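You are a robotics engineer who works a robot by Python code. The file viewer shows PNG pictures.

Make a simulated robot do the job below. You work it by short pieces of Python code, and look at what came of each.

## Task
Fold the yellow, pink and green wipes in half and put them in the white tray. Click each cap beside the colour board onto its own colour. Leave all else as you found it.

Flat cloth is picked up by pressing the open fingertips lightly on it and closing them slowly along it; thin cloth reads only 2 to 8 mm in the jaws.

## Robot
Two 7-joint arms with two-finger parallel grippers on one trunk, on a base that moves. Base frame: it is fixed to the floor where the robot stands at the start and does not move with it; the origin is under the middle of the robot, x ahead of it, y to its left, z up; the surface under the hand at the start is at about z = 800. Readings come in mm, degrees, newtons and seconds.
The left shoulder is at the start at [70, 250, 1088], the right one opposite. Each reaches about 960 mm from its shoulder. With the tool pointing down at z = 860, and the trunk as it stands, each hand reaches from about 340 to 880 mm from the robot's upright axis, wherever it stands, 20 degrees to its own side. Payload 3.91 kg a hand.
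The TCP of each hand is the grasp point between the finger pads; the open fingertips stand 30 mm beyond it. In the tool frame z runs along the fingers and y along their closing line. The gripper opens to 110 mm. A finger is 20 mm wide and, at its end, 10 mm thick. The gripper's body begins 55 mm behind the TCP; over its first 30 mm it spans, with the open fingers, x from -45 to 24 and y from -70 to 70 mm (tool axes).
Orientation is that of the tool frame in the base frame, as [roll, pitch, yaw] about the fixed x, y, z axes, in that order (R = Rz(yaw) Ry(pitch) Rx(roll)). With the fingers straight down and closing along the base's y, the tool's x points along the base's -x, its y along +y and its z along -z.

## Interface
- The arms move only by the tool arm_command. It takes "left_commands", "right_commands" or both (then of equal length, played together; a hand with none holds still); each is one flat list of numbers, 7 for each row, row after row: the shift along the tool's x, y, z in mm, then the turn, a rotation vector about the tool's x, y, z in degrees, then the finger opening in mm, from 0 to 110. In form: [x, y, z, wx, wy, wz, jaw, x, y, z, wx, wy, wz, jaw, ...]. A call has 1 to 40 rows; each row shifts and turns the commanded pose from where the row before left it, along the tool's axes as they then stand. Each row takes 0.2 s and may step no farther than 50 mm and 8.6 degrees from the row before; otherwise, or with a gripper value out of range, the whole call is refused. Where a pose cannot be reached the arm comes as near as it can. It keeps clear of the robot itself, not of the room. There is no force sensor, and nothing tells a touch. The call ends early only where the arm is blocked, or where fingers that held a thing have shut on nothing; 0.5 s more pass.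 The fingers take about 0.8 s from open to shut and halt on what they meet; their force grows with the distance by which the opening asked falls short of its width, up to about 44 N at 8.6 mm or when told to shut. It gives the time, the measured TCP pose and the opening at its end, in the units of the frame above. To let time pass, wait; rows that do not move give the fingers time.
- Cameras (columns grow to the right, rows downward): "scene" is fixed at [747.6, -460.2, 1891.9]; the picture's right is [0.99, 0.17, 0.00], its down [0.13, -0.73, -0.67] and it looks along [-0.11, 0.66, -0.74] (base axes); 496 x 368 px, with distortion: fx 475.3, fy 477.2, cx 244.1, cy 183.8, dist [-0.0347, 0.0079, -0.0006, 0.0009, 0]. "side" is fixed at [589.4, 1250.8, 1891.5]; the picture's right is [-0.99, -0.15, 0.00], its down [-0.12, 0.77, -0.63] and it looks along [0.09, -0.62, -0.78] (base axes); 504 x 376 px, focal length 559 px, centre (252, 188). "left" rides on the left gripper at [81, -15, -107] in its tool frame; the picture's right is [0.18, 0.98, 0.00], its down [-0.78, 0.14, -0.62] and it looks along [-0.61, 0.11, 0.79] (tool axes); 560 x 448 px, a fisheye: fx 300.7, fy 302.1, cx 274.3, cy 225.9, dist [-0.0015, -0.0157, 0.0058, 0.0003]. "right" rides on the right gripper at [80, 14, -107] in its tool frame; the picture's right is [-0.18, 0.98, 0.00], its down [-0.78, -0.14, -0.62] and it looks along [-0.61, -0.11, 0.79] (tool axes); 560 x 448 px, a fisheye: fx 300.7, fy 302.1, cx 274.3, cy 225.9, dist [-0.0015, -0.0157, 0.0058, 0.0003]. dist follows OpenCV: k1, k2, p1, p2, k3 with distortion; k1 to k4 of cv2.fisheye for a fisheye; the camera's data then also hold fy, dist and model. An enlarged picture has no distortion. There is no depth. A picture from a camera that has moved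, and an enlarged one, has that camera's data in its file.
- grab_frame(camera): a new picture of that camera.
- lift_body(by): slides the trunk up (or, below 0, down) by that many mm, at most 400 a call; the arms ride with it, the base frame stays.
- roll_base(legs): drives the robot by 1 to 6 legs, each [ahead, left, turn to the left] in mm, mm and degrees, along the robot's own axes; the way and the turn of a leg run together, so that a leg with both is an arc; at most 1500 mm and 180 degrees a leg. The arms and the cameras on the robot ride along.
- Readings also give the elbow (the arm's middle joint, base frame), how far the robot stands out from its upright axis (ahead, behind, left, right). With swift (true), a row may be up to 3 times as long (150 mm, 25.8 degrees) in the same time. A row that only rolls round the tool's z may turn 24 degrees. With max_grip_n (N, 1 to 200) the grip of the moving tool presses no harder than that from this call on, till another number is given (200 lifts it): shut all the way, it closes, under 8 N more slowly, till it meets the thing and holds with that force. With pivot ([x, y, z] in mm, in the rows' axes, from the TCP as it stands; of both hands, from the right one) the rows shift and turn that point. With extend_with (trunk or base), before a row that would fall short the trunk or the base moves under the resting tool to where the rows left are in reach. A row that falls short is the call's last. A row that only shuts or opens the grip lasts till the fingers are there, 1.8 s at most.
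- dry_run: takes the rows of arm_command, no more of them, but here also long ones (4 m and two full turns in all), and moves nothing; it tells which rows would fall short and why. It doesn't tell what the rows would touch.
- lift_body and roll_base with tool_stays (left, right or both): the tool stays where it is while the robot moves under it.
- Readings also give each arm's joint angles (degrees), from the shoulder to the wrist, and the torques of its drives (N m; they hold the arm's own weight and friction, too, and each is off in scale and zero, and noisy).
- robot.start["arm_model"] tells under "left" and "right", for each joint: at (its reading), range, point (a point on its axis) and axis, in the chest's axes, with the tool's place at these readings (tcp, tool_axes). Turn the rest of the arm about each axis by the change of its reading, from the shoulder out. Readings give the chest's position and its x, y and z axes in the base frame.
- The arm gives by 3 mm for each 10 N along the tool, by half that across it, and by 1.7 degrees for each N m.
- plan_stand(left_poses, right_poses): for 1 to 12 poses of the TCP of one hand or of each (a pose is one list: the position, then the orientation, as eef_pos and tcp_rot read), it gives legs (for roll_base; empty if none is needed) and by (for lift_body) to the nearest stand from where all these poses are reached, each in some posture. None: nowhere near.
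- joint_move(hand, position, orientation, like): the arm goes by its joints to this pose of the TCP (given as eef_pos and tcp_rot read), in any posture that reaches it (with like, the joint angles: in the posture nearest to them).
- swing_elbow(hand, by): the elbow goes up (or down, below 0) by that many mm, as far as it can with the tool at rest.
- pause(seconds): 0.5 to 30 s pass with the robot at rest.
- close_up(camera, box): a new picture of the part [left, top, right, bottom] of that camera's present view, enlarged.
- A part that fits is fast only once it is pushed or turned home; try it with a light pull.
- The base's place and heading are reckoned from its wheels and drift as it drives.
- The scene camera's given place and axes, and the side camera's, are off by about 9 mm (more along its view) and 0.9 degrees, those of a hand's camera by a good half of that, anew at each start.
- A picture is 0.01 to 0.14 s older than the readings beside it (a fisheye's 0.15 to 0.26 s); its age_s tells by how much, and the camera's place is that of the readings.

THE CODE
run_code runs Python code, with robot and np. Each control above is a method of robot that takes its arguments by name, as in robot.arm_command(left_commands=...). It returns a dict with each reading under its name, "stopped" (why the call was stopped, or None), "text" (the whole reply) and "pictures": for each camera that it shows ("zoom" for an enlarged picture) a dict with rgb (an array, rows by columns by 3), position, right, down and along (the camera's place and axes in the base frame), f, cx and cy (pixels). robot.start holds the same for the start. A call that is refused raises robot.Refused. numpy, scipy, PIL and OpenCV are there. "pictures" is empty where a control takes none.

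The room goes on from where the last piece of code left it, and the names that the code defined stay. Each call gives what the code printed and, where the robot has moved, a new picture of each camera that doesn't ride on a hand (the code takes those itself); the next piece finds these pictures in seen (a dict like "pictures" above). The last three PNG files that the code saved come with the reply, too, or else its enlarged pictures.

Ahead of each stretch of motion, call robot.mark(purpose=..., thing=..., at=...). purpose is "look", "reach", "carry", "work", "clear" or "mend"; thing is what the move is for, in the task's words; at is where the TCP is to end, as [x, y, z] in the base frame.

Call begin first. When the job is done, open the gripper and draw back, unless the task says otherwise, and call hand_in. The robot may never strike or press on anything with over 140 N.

Request:
begin()

```text
The code runs in /workdir/runs/start0.
t: 0.0
left_eef_pos: [485.4, 516.8, 1004.0]
left_tcp_rot: [-179.9, 0.1, -179.6]
left_finger_gap: 110.1
left_joint angles: [55.4, 76.0, -32.2, 105.1, 88.0, -114.8, 24.9]
left_joint torques: [13.13, 9.14, 7.93, -0.15, -0.16, -0.23, -0.03]
left_elbow: [167.9, 636.2, 1041.0]
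right_eef_pos: [550.0, 114.7, 991.3]
right_tcp_rot: [-179.8, -0.1, -179.8]
right_finger_gap: 110.1
right_joint angles: [80.4, -2.6, -63.0, 82.4, 75.3, -115.5, 79.1]
right_joint torques: [23.64, -1.57, 8.68, 1.18, -0.04, 0.06, -0.25]
right_elbow: [464.9, -213.8, 1030.0]
trunk travel left (down, up): [-523.0, 417.0]
robot x, y, heading: [1.0, -1.2, 0.1]
stands out: [600.0, 290.0, 710.0, 310.0]
chest position: [4.1, 2.4, 1087.1]
chest axes: [[1.0, 0.0, -0.0037], [0.0, 1.0, -0.0022], [0.0037, 0.0022, 1.0]]
at 0 s; pictures: scene, side
```

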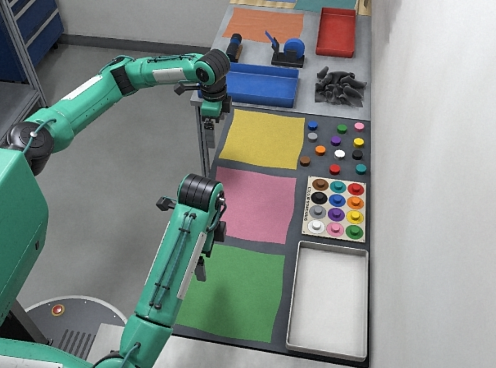

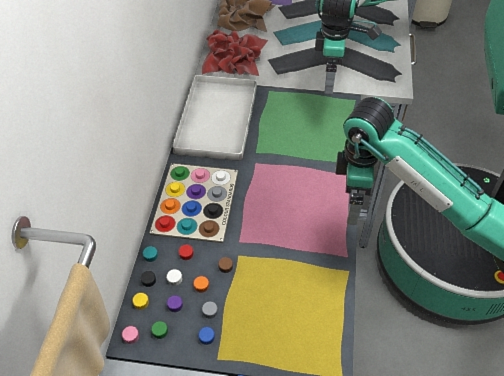

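```python
import cv2, json
from PIL import Image
print(robot.start.keys())
for k,v in robot.start.items():
    if k not in('pictures','text'): print(k, v)
for c,p in robot.start['pictures'].items():
    print(c,{k:v for k,v in p.items() if k!='rgb'})
def save(p,name):
    Image.fromarray(p['rgb']).save(name)
z=robot.close_up(camera='side',box=[100,150,260,370]); zs1=z['pictures']['zoom']; save(zs1,'a.png'); print({k:v for k,v in zs1.items() if k!='rgb'}, zs1['rgb'].shape)
z=robot.close_up(camera='scene',box=[280,110,390,250]); zc1=z['pictures']['zoom']; save(zc1,'b.png'); print({k:v for k,v in zc1.items() if k!='rgb'}, zc1['rgb'].shape)
```

```text
dict_keys(['stopped', 'text', 't', 'left_eef_pos', 'left_tcp_rot', 'left_finger_gap', 'left_joint angles', 'left_joint torques', 'left_elbow', 'right_eef_pos', 'right_tcp_rot', 'right_finger_gap', 'right_joint angles', 'right_joint torques', 'right_elbow', 'trunk travel left (down, up)', 'robot x, y, heading', 'stands out', 'chest position', 'chest axes', 'pictures', 'arm_model'])
stopped None
t 0.0
left_eef_pos [485.4, 516.8, 1004.0]
left_tcp_rot [-179.9, 0.1, -179.6]
left_finger_gap 110.1
left_joint angles [55.4, 76.0, -32.2, 105.1, 88.0, -114.8, 24.9]
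left_joint torques [13.13, 9.14, 7.93, -0.15, -0.16, -0.23, -0.03]
left_elbow [167.9, 636.2, 1041.0]
right_eef_pos [550.0, 114.7, 991.3]
right_tcp_rot [-179.8, -0.1, -179.8]
right_finger_gap 110.1
right_joint angles [80.4, -2.6, -63.0, 82.4, 75.3, -115.5, 79.1]
right_joint torques [23.64, -1.57, 8.68, 1.18, -0.04, 0.06, -0.25]
right_elbow [464.9, -213.8, 1030.0]
trunk travel left (down, up) [-523.0, 417.0]
robot x, y, heading [1.0, -1.2, 0.1]
stands out [600.0, 290.0, 710.0, 310.0]
chest position [4.1, 2.4, 1087.1]
chest axes [[1.0, 0.0, -0.0037], [0.0, 1.0, -0.0022], [0.0037, 0.0022, 1.0]]
arm_model {'left': {'at': [55.38, 76.04, -32.22, 105.08, 88.03, -114.84, 24.92], 'range': [[-66.0, 170.0], [-23.0, 147.0], [-147.0, 147.0], [2.0, 144.0], [-164.0, 164.0], [-115.0, 115.0], [-172.0, 172.0]], 'point': [[66.0, 172.0, 1.0], [66.0, 247.6, 1.1], [89.9, 364.0, -15.0], [163.7, 633.3, -44.4], [269.6, 606.6, 5.6], [476.4, 511.6, 112.8], [476.9, 511.8, 57.8]], 'axis': [[0.0, -1.0, -0.0022], [0.5651, -0.0019, 0.825], [-0.199, -0.9708, 0.1341], [0.3761, -0.202, -0.9043], [-0.822, 0.3777, -0.4262], [-0.4145, -0.91, -0.007], [-0.0091, -0.0036, 1.0]], 'slides': [False, False, False, False, False, False, False], 'tcp': [478.1, 512.3, -77.2], 'tool_axes': [[-0.9999, -0.0075, -0.0091], [-0.0075, 1.0, 0.0035], [0.0091, 0.0036, -1.0]]}, 'right': {'at': [80.38, -2.56, -62.96, 82.4, 75.34, -115.46, 79.05], 'range': [[-66.0, 170.0], [-23.0, 147.0], [-147.0, 147.0], [2.0, 144.0], [-164.0, 164.0], [-115.0, 115.0], [-172.0, 172.0]], 'point': [[66.0, -176.8, 0.2], [66.0, -252.4, 0.0], [184.3, -247.0, -19.6], [461.0, -216.7, -56.1], [500.0, -113.1, -9.5], [541.5, 110.0, 99.0], [541.9, 110.1, 44.0]], 'axis': [[0.0, -1.0, -0.0022], [-0.1635, 0.0022, -0.9865], [0.9856, 0.045, -0.1632], [0.1656, -0.4562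, 0.8744], [0.1652, 0.8869, 0.4314], [0.9825, -0.186, 0.0062], [0.0064, 0.0005, -1.0]], 'slides': [False, False, False, False, False, False, False], 'tcp': [542.7, 110.1, -90.9], 'tool_axes': [[-1.0, -0.004, -0.0064], [-0.004, 1.0, 0.0004], [0.0064, 0.0005, -1.0]]}}
scene {'position': array([ 747.6, -460.2, 1891.9]), 'right': array([0.9854, 0.17  , 0.    ]), 'down': array([ 0.126 , -0.7305, -0.6712]), 'along': array([-0.1141,  0.6614, -0.7413]), 'f': 475.3, 'cx': 244.1, 'cy': 183.8, 'fy': 477.2, 'dist': array([-0.0347,  0.0079, -0.0006,  0.0009,  0.    ]), 'model': 'radial', 'age_s': 0.068}
right {'position': array([ 469.7,  128.8, 1097.7]), 'right': array([ 0.173 ,  0.9849, -0.0048]), 'down': array([ 0.7759, -0.1332,  0.6166]), 'along': array([ 0.6067, -0.1104, -0.7872]), 'f': 300.7, 'cx': 274.3, 'cy': 225.9, 'fy': 302.1, 'dist': array([-0.0015, -0.0157,  0.0058,  0.0003]), 'model': 'fisheye', 'age_s': 0.181}
left {'position': array([ 405. ,  500.5, 1110.3]), 'right': array([-0.1869,  0.9824, -0.0025]), 'down': array([0.7721, 0.1484, 0.6179]), 'along': array([ 0.6074,  0.1136, -0.7862]), 'f': 300.7, 'cx': 274.3, 'cy': 225.9, 'fy': 302.1, 'dist': array([-0.0015, -0.0157,  0.0058,  0.0003]), 'model': 'fisheye', 'age_s': 0.202}
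side {'position': array([ 589.4, 1250.8, 1891.5]), 'right': array([-0.9885, -0.151 ,  0.    ]), 'down': array([-0.1175,  0.7689, -0.6285]), 'along': array([ 0.0949, -0.6213, -0.7778]), 'f': 558.8, 'cx': 252.0, 'cy': 188.0, 'age_s': 0.076}
{'position': array([ 589.4, 1250.8, 1891.5]), 'right': array([-0.9885, -0.151 ,  0.    ]), 'down': array([-0.1175,  0.7689, -0.6285]), 'along': array([ 0.0949, -0.6213, -0.7778]), 'f': 955.0, 'cx': 375.1, 'cy': 64.9, 'age_s': 0.076} (376, 504, 3)
{'position': array([ 747.6, -460.2, 1891.9]), 'right': array([0.9854, 0.17  , 0.    ]), 'down': array([ 0.126 , -0.7305, -0.6712]), 'along': array([-0.1141,  0.6614, -0.7413]), 'f': 1252.7, 'cx': 7.7, 'cy': 194.2, 'age_s': 0.068} (369, 496, 3)
at 0 s; pictures: a.png, b.png
```

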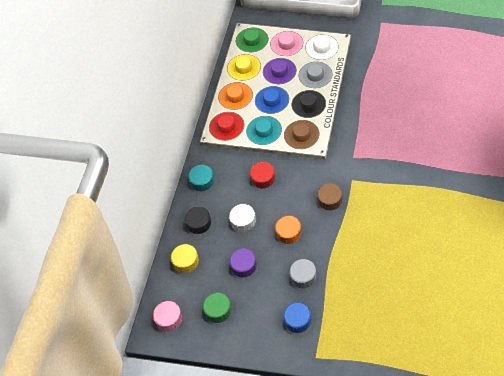

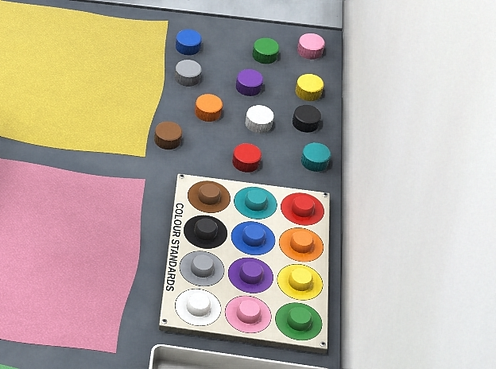

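```python
pl=robot.grab_frame(camera='left')['pictures']['left']; pr=robot.grab_frame(camera='right')['pictures']['right']
save(pl,'a.png'); save(pr,'b.png')
z=robot.close_up(camera='side',box=[160,60,380,260]); zs2=z['pictures']['zoom']; save(zs2,'c.png')
```

```text
at 0 s; pictures: a.png, b.png, c.png
```

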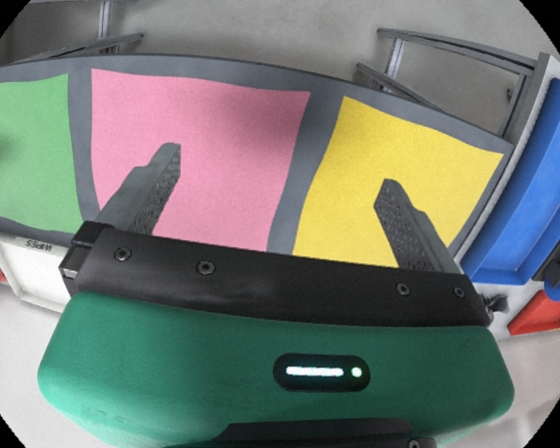

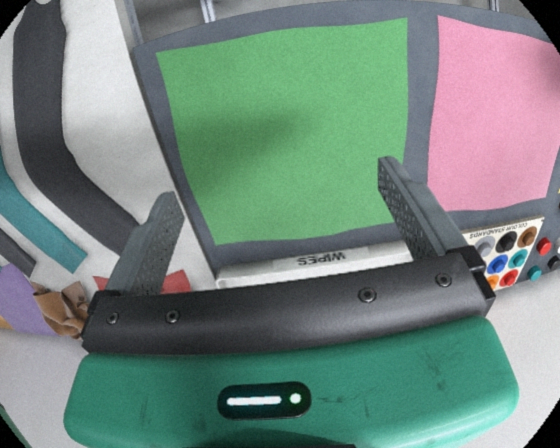

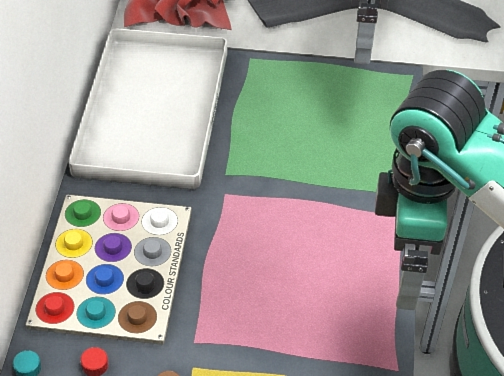

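```python
from scipy.spatial.transform import Rotation as Rot
from scipy.optimize import least_squares
def Kof(p): return np.array([[p['f'],0,p['cx']],[0,p.get('fy',p['f']),p['cy']],[0,0,1.]])
def Rof(p):
    R=np.array([p['right'],p['down'],p['along']],float)
    U,_,Vt=np.linalg.svd(R); return U@Vt
def proj(p,P):
    P=np.atleast_2d(np.array(P,float)); C=(P-p['position'])@Rof(p).T
    m=p.get('model'); fx=p['f']; fy=p.get('fy',fx)
    if m=='fisheye':
        r=np.hypot(C[:,0],C[:,1]); th=np.arctan2(r,C[:,2]); k=p['dist']
        td=th*(1+k[0]*th**2+k[1]*th**4+k[2]*th**6+k[3]*th**8); s=td/np.maximum(r,1e-9)
        x=C[:,0]*s;y=C[:,1]*s
    else:
        x=C[:,0]/C[:,2];y=C[:,1]/C[:,2]
        if m=='radial':
            k1,k2,p1,p2,k3=p['dist']; r2=x*x+y*y; d=1+k1*r2+k2*r2**2+k3*r2**3
            x,y=x*d+2*p1*x*y+p2*(r2+2*x*x), y*d+p1*(r2+2*y*y)+2*p2*x*y
    return np.stack([fx*x+p['cx'],fy*y+p['cy']],1)
def ray(p,uv):
    uv=np.atleast_2d(np.array(uv,float)); m=p.get('model')
    if m=='fisheye':
        x=(uv[:,0]-p['cx'])/p['f'];y=(uv[:,1]-p['cy'])/p['fy']; td=np.hypot(x,y); th=td.copy();k=p['dist']
        for _ in range(20): th=td/(1+k[0]*th**2+k[1]*th**4+k[2]*th**6+k[3]*th**8)
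        s=np.sin(th)/np.maximum(td,1e-9); d=np.stack([x*s,y*s,np.cos(th)],1)
    else:
        if m=='radial': n=cv2.undistortPoints(uv.reshape(-1,1,2),Kof(p),np.array(p['dist'])).reshape(-1,2)
        else: n=np.stack([(uv[:,0]-p['cx'])/p['f'],(uv[:,1]-p['cy'])/p.get('fy',p['f'])],1)
        d=np.c_[n,np.ones(len(n))]
    d=d@Rof(p); return d/np.linalg.norm(d,axis=1,keepdims=True)
def onz(p,uv,z):
    d=ray(p,uv); t=(z-p['position'][2])/d[:,2]; return p['position']+d*t[:,None]
def tri(obs):
    A=np.zeros((3,3));b=np.zeros(3)
    for p,uv in obs:
        d=ray(p,uv)[0];M=np.eye(3)-np.outer(d,d);A+=M;b+=M@p['position']
    X=np.linalg.solve(A,b); return X,[np.round(proj(p,X)[0]-uv,1) for p,uv in obs]
def ortho(p,x0,x1,y0,y1,z,s=1.0,grid=50):
    # picture: up = +x, left = +y
    ys=np.arange(y1,y0,-1/s); xs=np.arange(x1,x0,-1/s)
    Y,X=np.meshgrid(ys,xs); P=np.stack([X.ravel(),Y.ravel(),np.full(X.size,z)],1)
    uv=proj(p,P).astype(np.float32)
    im=cv2.remap(p['rgb'],uv[:,0].reshape(X.shape),uv[:,1].reshape(X.shape),cv2.INTER_CUBIC)
    im=np.ascontiguousarray(im)
    if grid:
        for x in range(int(np.ceil(x0/grid)*grid),int(x1),grid):
            r=int(round((x1-x)*s)); ov=im.copy(); cv2.line(ov,(0,r),(im.shape[1],r),(0,255,255),1); im=cv2.addWeighted(ov,.35,im,.65,0); cv2.putText(im,str(x),(0,r-2),0,.35,(255,0,0),1)
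        for y in range(int(np.ceil(y0/grid)*grid),int(y1),grid):
            c=int(round((y1-y)*s)); ov=im.copy(); cv2.line(ov,(c,0),(c,im.shape[0]),(0,255,255),1); im=cv2.addWeighted(ov,.35,im,.65,0); cv2.putText(im,str(y),(c+1,10),0,.35,(255,0,0),1)
    return im
def sv(im,n): Image.fromarray(im).save(n)
S0=robot.start['pictures']
sv(ortho(S0['scene'],400,1050,-100,1050,800,1),'a.png')
sv(ortho(S0['side'],400,1050,-100,1050,800,1),'b.png')
sv(np.vstack([ortho(pr,400,900,-100,1050,800,1),ortho(pl,400,900,-100,1050,800,1)]),'c.png')
```

```text
at 0 s; pictures: a.png, b.png, c.png
```

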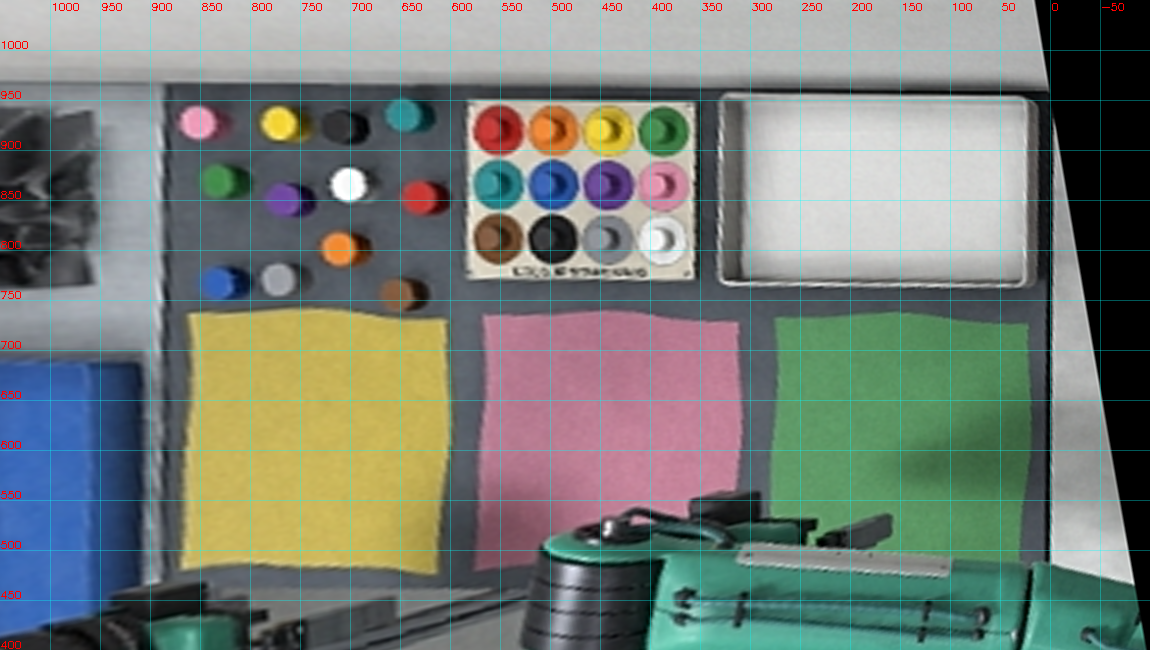

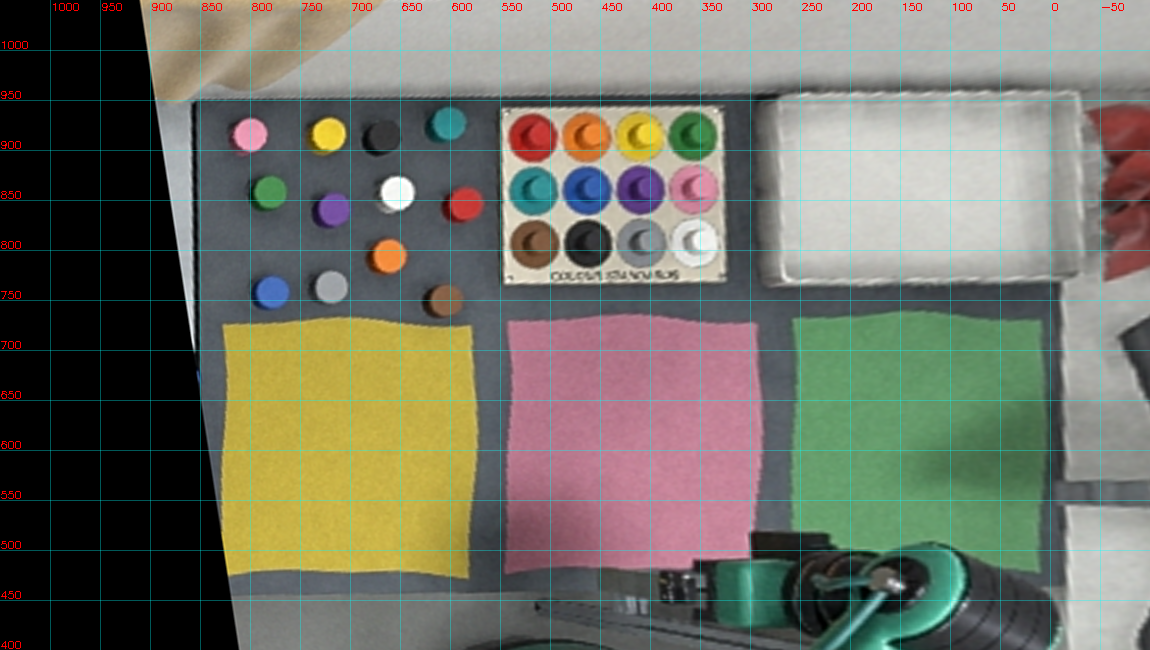

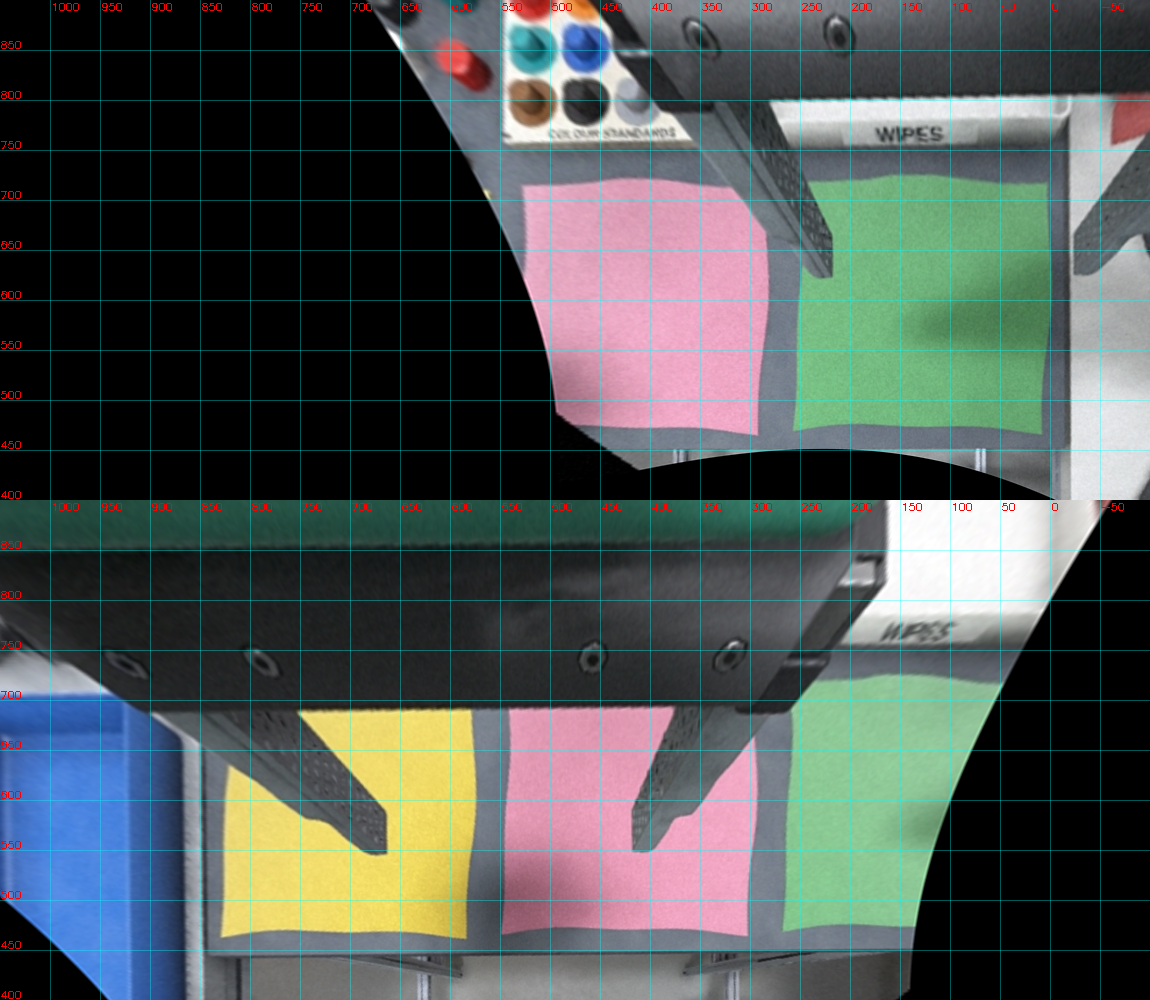

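```python
def zoom(cam,box):
    return robot.close_up(camera=cam,box=[int(round(b)) for b in box])['pictures']['zoom']
def tiles(cam,box,k=4):
    W,H={'scene':(496,368),'side':(504,376)}.get(cam,(560,448))
    w,h=W/k,H/k; out=[]
    nx=int(np.ceil((box[2]-box[0])/(w*0.9))); ny=int(np.ceil((box[3]-box[1])/(h*0.9)))
    for l in np.linspace(box[0],max(box[0],box[2]-w),nx):
        for t in np.linspace(box[1],max(box[1],box[3]-h),ny):
            out.append(zoom(cam,[l,t,min(W,l+w),min(H,t+h)]))
    return out
def mosaic(ts,x0,x1,y0,y1,z,s=1.0,grid=50):
    ys=np.arange(y1,y0,-1/s); xs=np.arange(x1,x0,-1/s)
    Y,X=np.meshgrid(ys,xs); P=np.stack([X.ravel(),Y.ravel(),np.full(X.size,z)],1)
    acc=np.zeros(X.shape+(3,)); ws=np.zeros(X.shape)
    for p in ts:
        uv=proj(p,P).astype(np.float32); H,W=p['rgb'].shape[:2]
        u=uv[:,0].reshape(X.shape);v=uv[:,1].reshape(X.shape)
        w=np.clip(np.minimum(np.minimum(u-1,W-2-u),np.minimum(v-1,H-2-v)),0,30)
        if w.max()==0: continue
        acc+=cv2.remap(p['rgb'],u,v,cv2.INTER_LINEAR)*w[...,None]; ws+=w
    im=np.ascontiguousarray((acc/np.maximum(ws,1e-6)[...,None]).astype(np.uint8))
    return addgrid(im,x0,x1,y0,y1,s,grid)
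def addgrid(im,x0,x1,y0,y1,s,grid):
    if grid:
        for x in range(int(np.ceil(x0/grid)*grid),int(x1),grid):
            r=int(round((x1-x)*s)); ov=im.copy(); cv2.line(ov,(0,r),(im.shape[1],r),(0,255,255),1); im=cv2.addWeighted(ov,.3,im,.7,0); cv2.putText(im,str(x),(0,r-2),0,.35,(255,0,0),1)
        for y in range(int(np.ceil(y0/grid)*grid),int(y1),grid):
            c=int(round((y1-y)*s)); ov=im.copy(); cv2.line(ov,(c,0),(c,im.shape[0]),(0,255,255),1); im=cv2.addWeighted(ov,.3,im,.7,0); cv2.putText(im,str(y),(c+1,10),0,.35,(255,0,0),1)
    return im
T0={'scene':tiles('scene',[160,100,380,368],5),'side':tiles('side',[100,65,380,376],5)}
print(len(T0['scene']),len(T0['side']))
sv(mosaic(T0['scene'],720,1000,330,920,800,2.4),'a.png')
sv(mosaic(T0['side'],720,1000,300,890,800,2.4),'b.png')
sv(np.hstack([zoom('scene',[300,0,496,146])['rgb'][:368],zoom('side',[0,180,200,376])['rgb'][:368]]),'c.png')
```

```text
15 20
at 0 s; pictures: a.png, b.png, c.png
```

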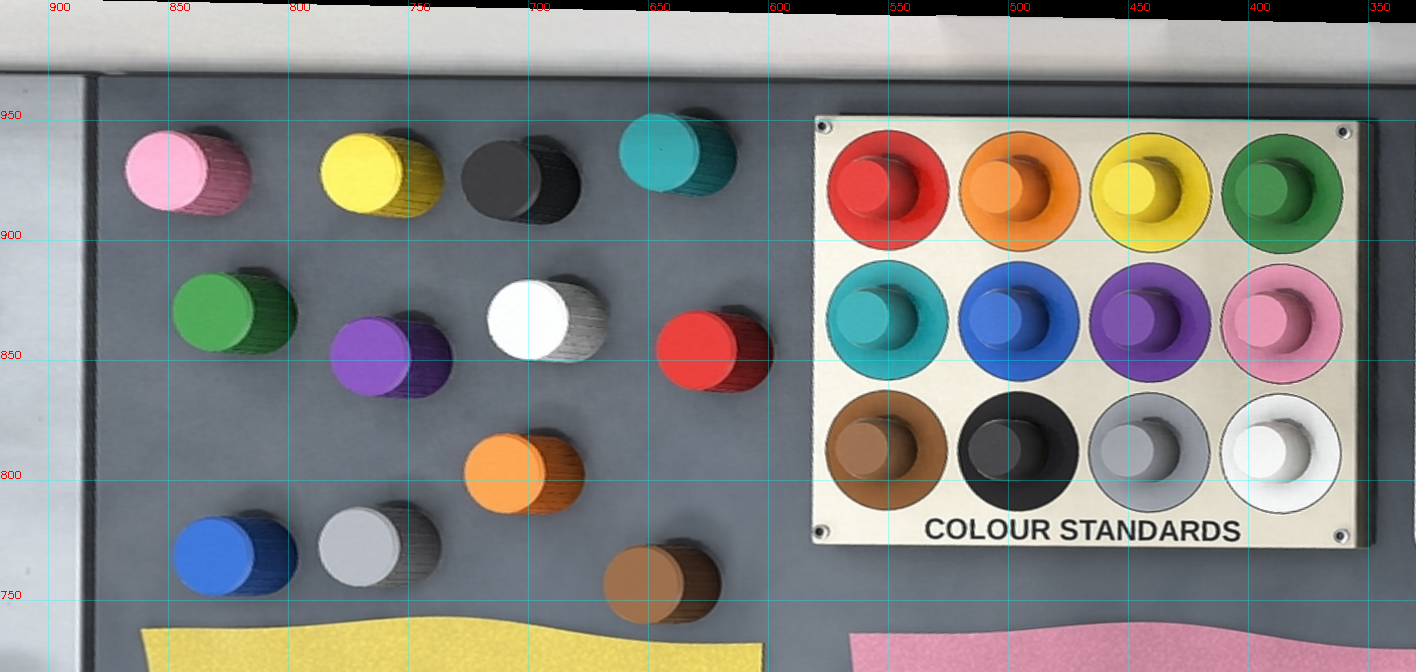

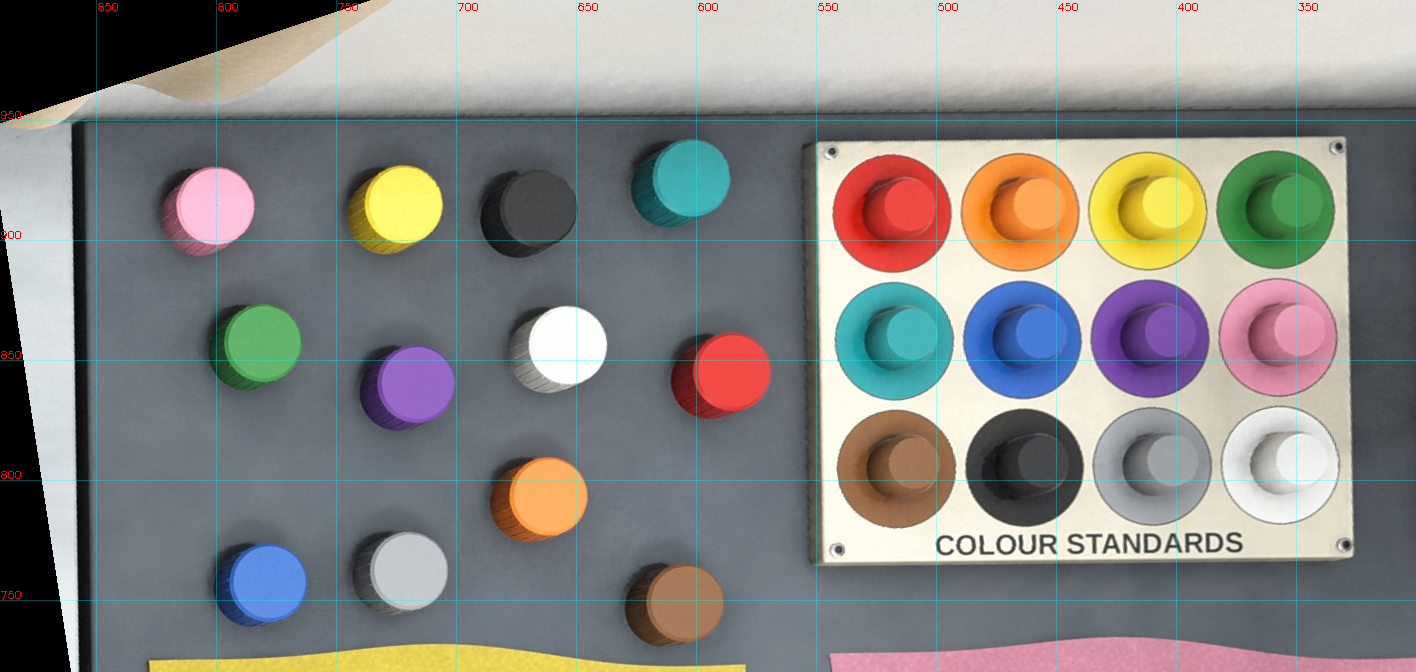

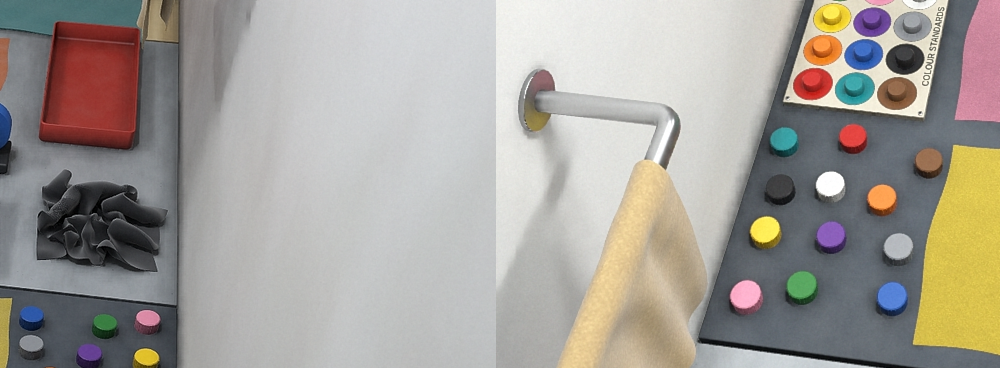

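```python
T0['left']=tiles('left',[0,40,540,300],3); T0['right']=tiles('right',[130,0,560,300],3)
print([(round(t['f']),round(t['cx']),round(t['cy']),t['along'].round(3).tolist()) for t in T0['left'][:4]])
def hsvmask(im,name):
    h=cv2.cvtColor(cv2.GaussianBlur(im,(0,0),0.8),cv2.COLOR_RGB2HSV).astype(int); H,S,V=h[...,0],h[...,1],h[...,2]
    if name=='yellow': m=(H>18)&(H<35)&(S>70)&(V>70)
    if name=='pink': m=((H>155)|(H<2))&(S>45)&(V>70)
    if name=='green': m=(H>50)&(H<80)&(S>55)&(V>50)
    return m.astype(np.uint8)
def bigc(m):
    n,l,st,c=cv2.connectedComponentsWithStats(m); 
    if n<2: return m
    return (l==1+np.argmax(st[1:,4])).astype(np.uint8)
ims={}; WC={}
for cam in T0:
    s=2.;x1=760;y1=900
    im=mosaic(T0[cam],430,x1,-30,y1,800,s,0)
    vis=im.copy()
    for w in('yellow','pink','green'):
        m=bigc(hsvmask(im,w)); r,c=np.nonzero(m)
        if len(r)<5000: continue
        X=x1-r/s;Y=y1-c/s
        for nm,(a,b) in {'fl':(1,1),'fr':(1,-1),'nl':(-1,1),'nr':(-1,-1)}.items():
            q=a*X+b*Y; k=q>q.max()-0.6; WC[cam,w,nm]=np.array([X[k].mean()+a*.3,Y[k].mean()+b*.3,800])
            cv2.circle(vis,(int(c[k].mean()),int(r[k].mean())),8,(255,0,0),2)
    ims[cam]=vis
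for k,v in WC.items(): print(k,v.round(1))
sv(cv2.resize(np.vstack([ims['scene'],ims['side']]),None,fx=.6,fy=.6,interpolation=cv2.INTER_AREA),'a.png')
sv(cv2.resize(np.vstack([ims['left'],ims['right']]),None,fx=.6,fy=.6,interpolation=cv2.INTER_AREA),'b.png')
F1=zoom('scene',[170,90,253,160]);F2=zoom('scene',[165,215,248,290]);F3=zoom('side',[315,165,399,235]);F4=zoom('side',[290,35,374,100])
sv(np.vstack([np.hstack([F1['rgb'][:368,:496],F2['rgb'][:368,:496]]),np.hstack([F3['rgb'][:368,:496],F4['rgb'][:368,:496]])]),'c.png')
print([f['rgb'].shape for f in (F1,F2,F3,F4)])
```

```text
[(401, 680, 535, [0.607, 0.114, -0.786]), (526, 717, 281, [0.607, 0.114, -0.786]), (706, 479, 607, [0.607, 0.114, -0.786]), (813, 478, 281, [0.607, 0.114, -0.786])]
('scene', 'yellow', 'fl') [737.7 860.7 800. ]
('scene', 'yellow', 'fr') [731.7 602.3 800. ]
('scene', 'yellow', 'nl') [483.  867.7 800. ]
('scene', 'yellow', 'nr') [477.4 611.3 800. ]
('scene', 'pink', 'fl') [735.7 565.7 800. ]
('scene', 'pink', 'fr') [729.6 310.9 800. ]
('scene', 'pink', 'nl') [481.3 574.7 800. ]
('scene', 'pink', 'nr') [560.8 314.3 800. ]
('scene', 'green', 'fl') [733.9 274.9 800. ]
('scene', 'green', 'fr') [727.7  21.3 800. ]
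('scene', 'green', 'nl') [533.8 279.  800. ]
('scene', 'green', 'nr') [478.4  21.4 800. ]
('side', 'yellow', 'fl') [724.7 828.2 800. ]
('side', 'yellow', 'fr') [723.  579.8 800. ]
('side', 'yellow', 'nl') [473.9 823.1 800. ]
('side', 'yellow', 'nr') [471.4 582.9 800. ]
('side', 'pink', 'fl') [727.6 544.2 800. ]
('side', 'pink', 'fr') [725.7 295.4 800. ]
('side', 'pink', 'nl') [475.7 547.4 800. ]
('side', 'pink', 'nr') [490.6 300.1 800. ]
('side', 'green', 'fl') [730.6 260.1 800. ]
('side', 'green', 'fr') [728.8  11.1 800. ]
('side', 'green', 'nl') [520.  259.7 800. ]
('side', 'green', 'nr') [477.2  12.1 800. ]
('left', 'yellow', 'fl') [634.9 822.4 800. ]
('left', 'yellow', 'fr') [692.1 580.4 800. ]
('left', 'yellow', 'nl') [464.2 829.5 800. ]
('left', 'yellow', 'nr') [462.3 585.  800. ]
('left', 'pink', 'fl') [692.6 542.1 800. ]
('left', 'pink', 'fr') [662.9 297.1 800. ]
('left', 'pink', 'nl') [466.4 549.6 800. ]
('left', 'pink', 'nr') [465.3 303.4 800. ]
('left', 'green', 'fl') [718.2 240.  800. ]
('left', 'green', 'fr') [715.6  17.4 800. ]
('left', 'green', 'nl') [469.4 268.6 800. ]
('left', 'green', 'nr') [475.7  97.  800. ]
('right', 'yellow', 'fl') [703.8 753.  800. ]
('right', 'yellow', 'fr') [709.3 562.6 800. ]
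('right', 'yellow', 'nl') [507.6 573.3 800. ]
('right', 'yellow', 'nr') [504.  568.7 800. ]
('right', 'pink', 'fl') [714.7 527.7 800. ]
('right', 'pink', 'fr') [710.  316.2 800. ]
('right', 'pink', 'nl') [469.3 535.7 800. ]
('right', 'pink', 'nr') [466.  292.8 800. ]
('right', 'green', 'fl') [719.8 243.4 800. ]
('right', 'green', 'fr') [718.2   3.8 800. ]
('right', 'green', 'nl') [470.1 257.4 800. ]
('right', 'green', 'nr') [466.8   9.  800. ]
[(369, 496, 3), (369, 496, 3), (376, 504, 3), (376, 504, 3)]
at 0 s; pictures: a.png, b.png, c.png
```

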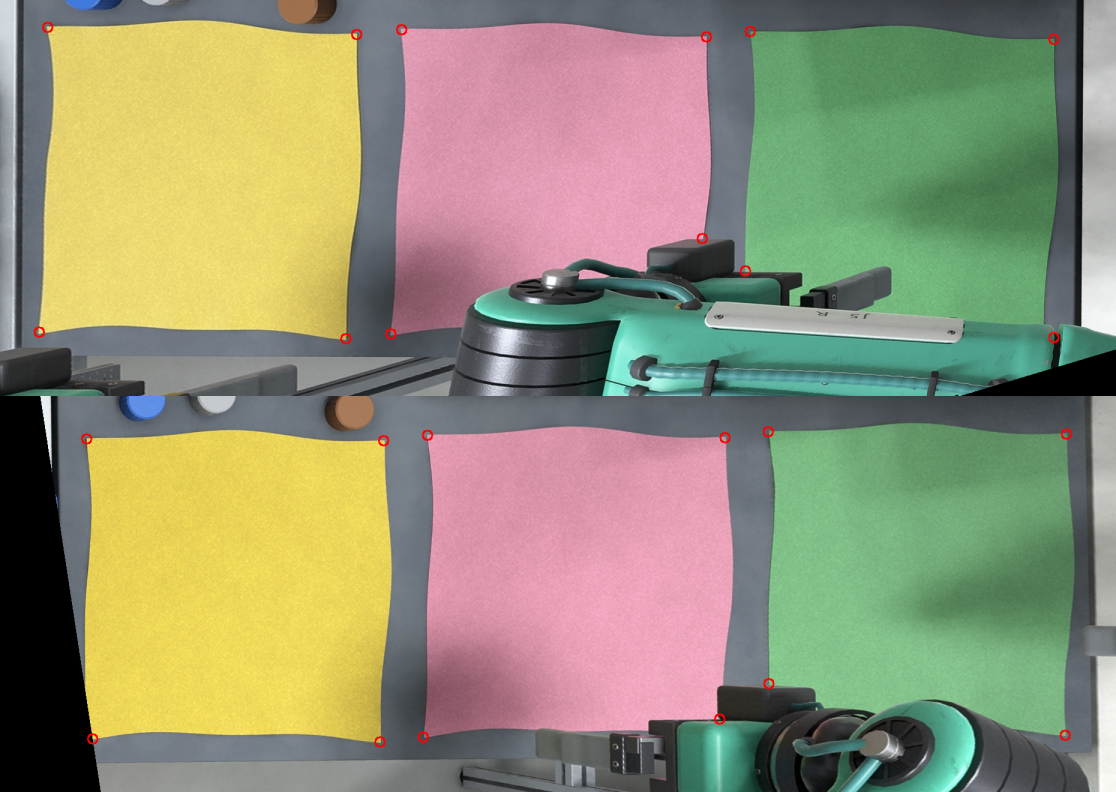

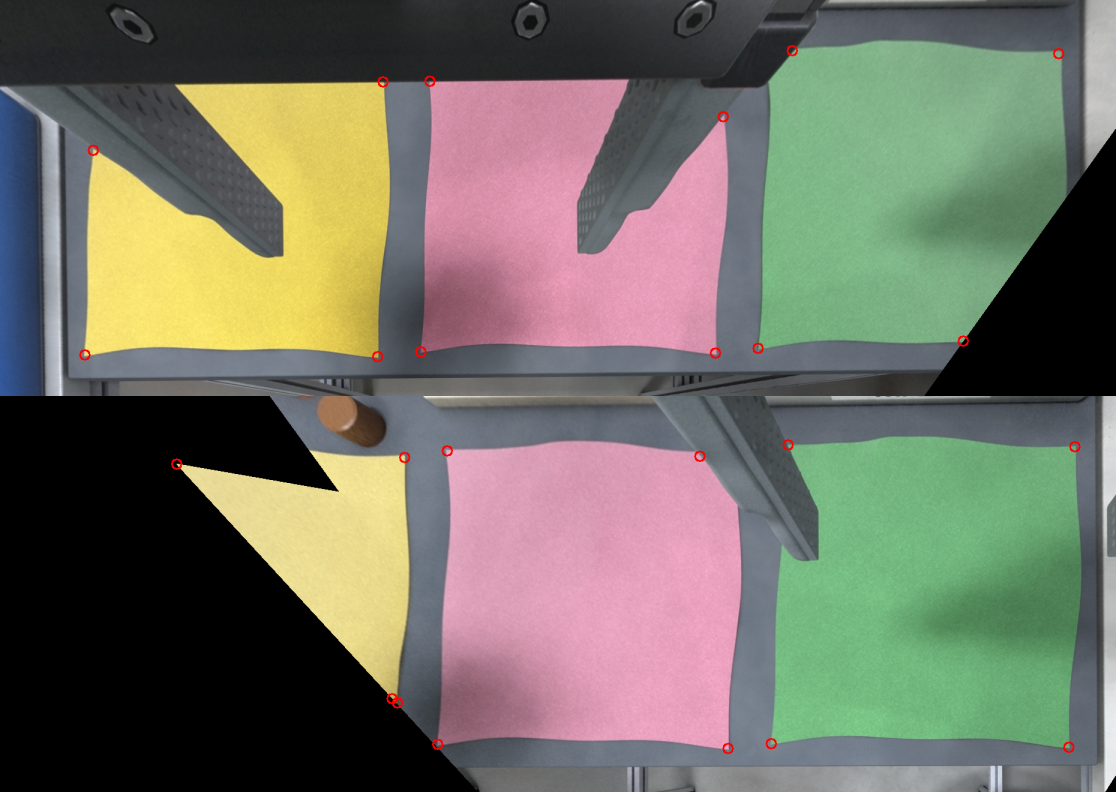

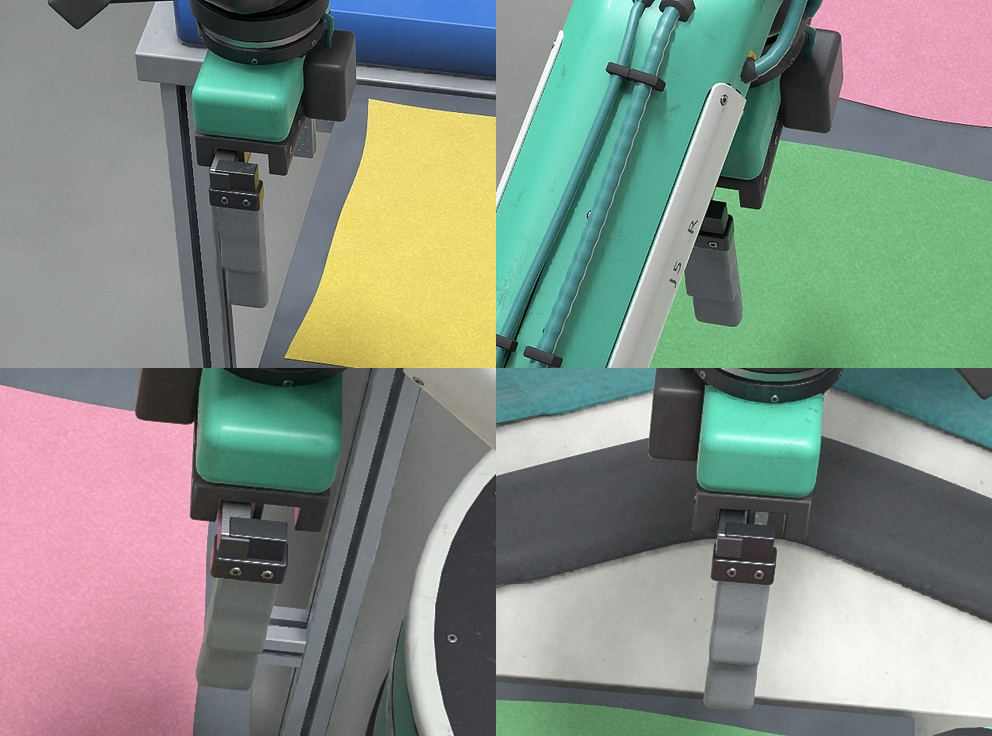

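```python
def Rm(rpy): return Rot.from_euler('xyz',rpy,degrees=True).as_matrix()
ST=robot.start
def pose(h,st=None):
    st=st or ST
    return np.array(st[h+'_eef_pos'],float),Rm(st[h+'_tcp_rot'])
def fingerpts(h,st=None,gap=None):
    st=st or ST
    p,R=pose(h,st); g=(gap or st[h+'_finger_gap'])/2; out={}
    for s in(-1,1):
        for x in(-10,10):
            for t in(0,10):
                out[s,x,t]=p+R@np.array([x,s*(g+t),30.])
    return out
FZ={}
rows=[]
for h,boxes in(('left',([135,125,215,189],[350,165,430,229])),('right',([130,175,210,239],[350,140,430,204]))):
    row=[]
    for i,b in enumerate(boxes):
        z=zoom(h,b); FZ[h,i]=z; im=z['rgb'].copy()
        for k,P in fingerpts(h).items():
            u=proj(z,P)[0]; 
            if abs(u).max()<2000: cv2.circle(im,(int(round(u[0])),int(round(u[1]))),3,(255,0,0),1)
        row.append(im)
    rows.append(np.hstack(row))
sv(np.vstack(rows),'a.png')
```

```text
at 0 s; pictures: a.png
```

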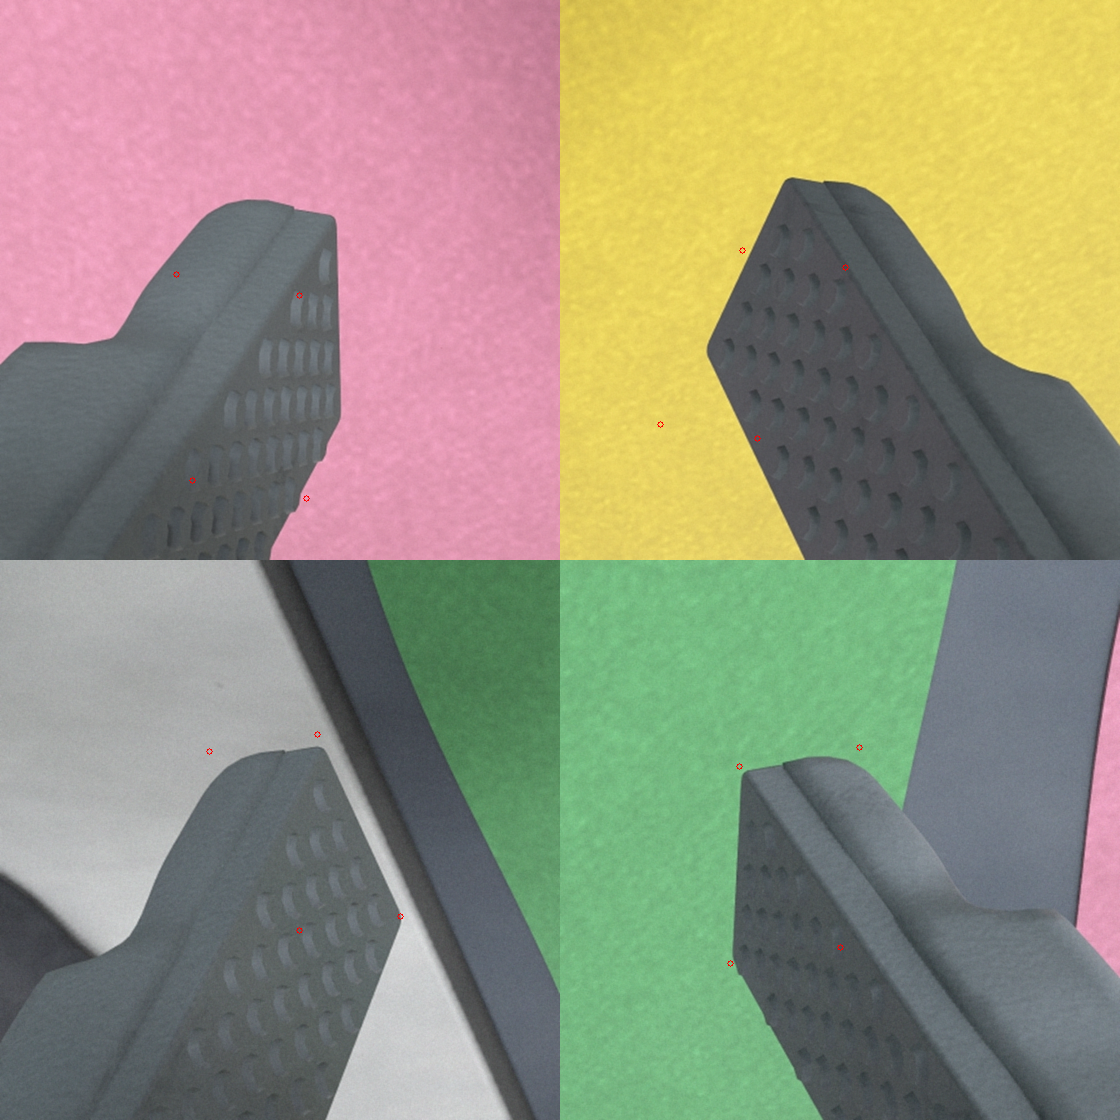

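```python
from scipy.ndimage import map_coordinates, gaussian_filter
COLS=['red','orange','yellow','green','teal','blue','purple','pink','brown','black','grey','white']
def sample(ts,P):
    out=np.zeros((len(P),3)); best=np.full(len(P),-1e9)
    for p in ts:
        uv=proj(p,P);H,W=p['rgb'].shape[:2]
        w=np.minimum(np.minimum(uv[:,0],W-1-uv[:,0]),np.minimum(uv[:,1],H-1-uv[:,1]))
        k=(w>best)&(w>0)
        if not k.any(): continue
        if '_g' not in p: p['_g']=cv2.GaussianBlur(p['rgb'].astype(np.float32),(0,0),0.7)
        for c in range(3): out[k,c]=map_coordinates(p['_g'][...,c],[uv[k,1],uv[k,0]],order=1)
        best[k]=w[k]
    return out,best>0
def besttile(ts,P):
    sc=[]
    for p in ts:
        u=proj(p,P)[0];H,W=p['rgb'].shape[:2]; sc.append(min(u[0],W-u[0],u[1],H-u[1]))
    return ts[int(np.argmax(sc))]
def fitcircle(ts,c,r,z,win=2.5,mode='edge',ang=None,fixr=False,it=3):
    c=np.array(c[:2],float)
    a=np.radians(np.arange(0,360,4.)) if ang is None else np.radians(ang)
    D=np.stack([np.cos(a),np.sin(a)],1)
    for i in range(it):
        rr=np.arange(-win,win+.01,.1)+r
        P=c+D[:,None,:]*rr[None,:,None]; P=np.c_[P.reshape(-1,2),np.full(P.size//2,z)]
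        v,ok=sample(ts,P); v=np.sqrt(v+4).reshape(len(a),len(rr),3); ok=ok.reshape(len(a),-1).all(1)
        v=gaussian_filter(v,(0,1.2,0),mode='nearest')
        if mode=='edge': g=np.linalg.norm(np.gradient(v,axis=1),axis=2)
        else: g=-v.sum(2)
        j=g.argmax(1); ok&=(j>0)&(j<len(rr)-1)
        pts=(c+D*rr[j][:,None])[ok]
        if len(pts)<6: return c,r,9,0
        f=lambda q:np.linalg.norm(pts-q[:2],axis=1)-(r if fixr else q[2])
        s=least_squares(f,[*c,r],loss='cauchy',f_scale=.25); c=s.x[:2]
        if not fixr: r=s.x[2]
        win=max(1.0,win*.6)
    e=np.abs(s.fun); return c,r,np.median(e),(e<.4).sum()/len(a)
def px(a,u,v): # from mosaic px
    return np.array([1000-v/2.4,a-u/2.4])
capinit={'scene':dict(pink=(166,171),yellow=(361,173),black=(501,181),teal=(660,152),green=(213,312),purple=(371,357),white=(528,320),red=(697,350),orange=(505,473),blue=(214,556),grey=(359,547),brown=(644,585)),
'side':dict(pink=(215,205),yellow=(404,203),black=(538,208),teal=(692,178),green=(262,343),purple=(416,385),white=(568,345),red=(732,372),orange=(548,497),blue=(268,583),grey=(409,571),brown=(685,603))}
discinit={'scene':[(888,190),(1019,191),(1151,192),(1282,193),(887,320),(1019,321),(1150,322),(1282,324),(886,450),(1018,451),(1149,452),(1280,453)],
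'side':[(892,213),(1020,212),(1148,211),(1276,209),(894,341),(1022,339),(1150,338),(1278,337),(896,468),(1024,467),(1152,466),(1280,465)]}
pegoff={'scene':(-23,-3),'side':(21,-5)}
A0={'scene':920,'side':890}
OB={} # (cam,name)->point on z=800 by nominal camera
for cam in('scene','side'):
    for i,n in enumerate(COLS):
        c,r,e,q=fitcircle(T0[cam],px(A0[cam],*capinit[cam][n]),16.4,800,1.5); OB[cam,'cap_'+n]=np.r_[c,800]
        c2,r2,e2,q2=fitcircle(T0[cam],px(A0[cam],*discinit[cam][i]),24.8,800,1.5); OB[cam,'disc_'+n]=np.r_[c2,800]
        c3,r3,e3,q3=fitcircle(T0[cam],px(A0[cam],*(np.array(discinit[cam][i])+pegoff[cam])),10.8,800,1.5); OB[cam,'peg_'+n]=np.r_[c3,800]
        print(cam,n,c.round(1),round(r,1),round(q,2),'|',c2.round(1),round(r2,1),round(q2,2),'|',c3.round(1),round(r3,1),round(q3,2))
sv(mosaic(T0['right'],730,960,330,780,800,2.4),'a.png')
```

```text
scene red [854.3 629.9] 16.7 0.88 | [920.9 550.1] 25.2 0.96 | [922.7 560.4] 11.0 0.79
scene orange [802.9 709.8] 16.8 0.86 | [920.4 495.2] 25.3 0.99 | [922.2 505. ] 10.9 0.97
scene yellow [928.1 769.5] 16.8 0.87 | [919.9 440.6] 25.5 0.91 | [921.7 449.8] 10.9 0.98
scene green [870.3 831.3] 16.7 0.81 | [919.3 385.9] 25.2 0.99 | [921.2 394.7] 10.9 0.88
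scene teal [937.1 645.4] 16.7 0.83 | [866.7 550.4] 25.3 0.93 | [868.  560.8] 11.0 0.88
scene blue [768.4 831.2] 16.8 0.76 | [866.3 495.6] 25.1 0.97 | [867.6 505.5] 11.0 0.8
scene purple [851.8 765.7] 16.7 0.76 | [865.8 441. ] 25.2 0.96 | [867.  450.1] 10.9 0.82
scene pink [929.2 850.8] 16.8 0.89 | [865.2 386.3] 25.4 0.96 | [866.6 395. ] 10.9 0.98
scene brown [756.8 652. ] 16.6 0.89 | [812.6 550.8] 25.2 0.97 | [813.3 561.2] 11.0 0.87
scene black [925.2 711.1] 16.5 0.84 | [812.1 495.9] 25.0 1.0 | [812.9 505.9] 11.0 0.77
scene grey [772.4 770.5] 16.7 0.89 | [811.6 441.3] 25.3 0.99 | [812.4 450.5] 10.9 0.99
scene white [867.  700.1] 16.8 0.86 | [811.2 386.6] 24.5 1.0 | [811.9 395.3] 10.9 0.99
side red [845.2 585.2] 16.3 0.96 | [911.2 518.5] 24.6 1.0 | [914.7 511. ] 10.7 0.82
side orange [793.4 661.7] 16.3 0.94 | [911.7 465.1] 24.7 1.0 | [915.2 457.2] 10.7 0.96
side yellow [915.1 722. ] 16.3 0.96 | [912.3 412. ] 24.8 1.0 | [915.8 403.4] 10.7 0.99
side green [857.  780.7] 16.0 0.84 | [912.8 358.7] 24.6 1.0 | [916.3 349.7] 10.7 0.89
side teal [926.1 602.2] 16.2 0.98 | [858.  517.5] 24.7 1.0 | [861.  510.1] 10.7 0.88
side blue [757.  778.6] 15.9 0.82 | [858.5 464.2] 24.6 1.0 | [861.5 456.2] 10.7 0.88
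side purple [839.9 716.9] 16.0 0.83 | [859.1 411.1] 24.7 1.0 | [862.  402.4] 10.6 0.78
side pink [914.5 800.5] 16.2 0.99 | [859.6 357.7] 24.9 1.0 | [862.6 348.7] 10.7 1.0
side brown [748.7 604.7] 16.0 0.82 | [804.8 516.7] 24.7 1.0 | [807.2 509.2] 10.7 0.87
side black [913.3 665.8] 16.1 0.92 | [805.3 463.3] 24.4 1.0 | [807.7 455.3] 10.8 0.76
side grey [762.3 719.9] 16.2 0.98 | [805.8 410.1] 24.8 1.0 | [808.2 401.5] 10.6 1.0
side white [856.4 653.6] 16.3 0.97 | [806.4 356.7] 24.0 1.0 | [808.8 347.8] 10.7 1.0
at 0 s; pictures: a.png
```

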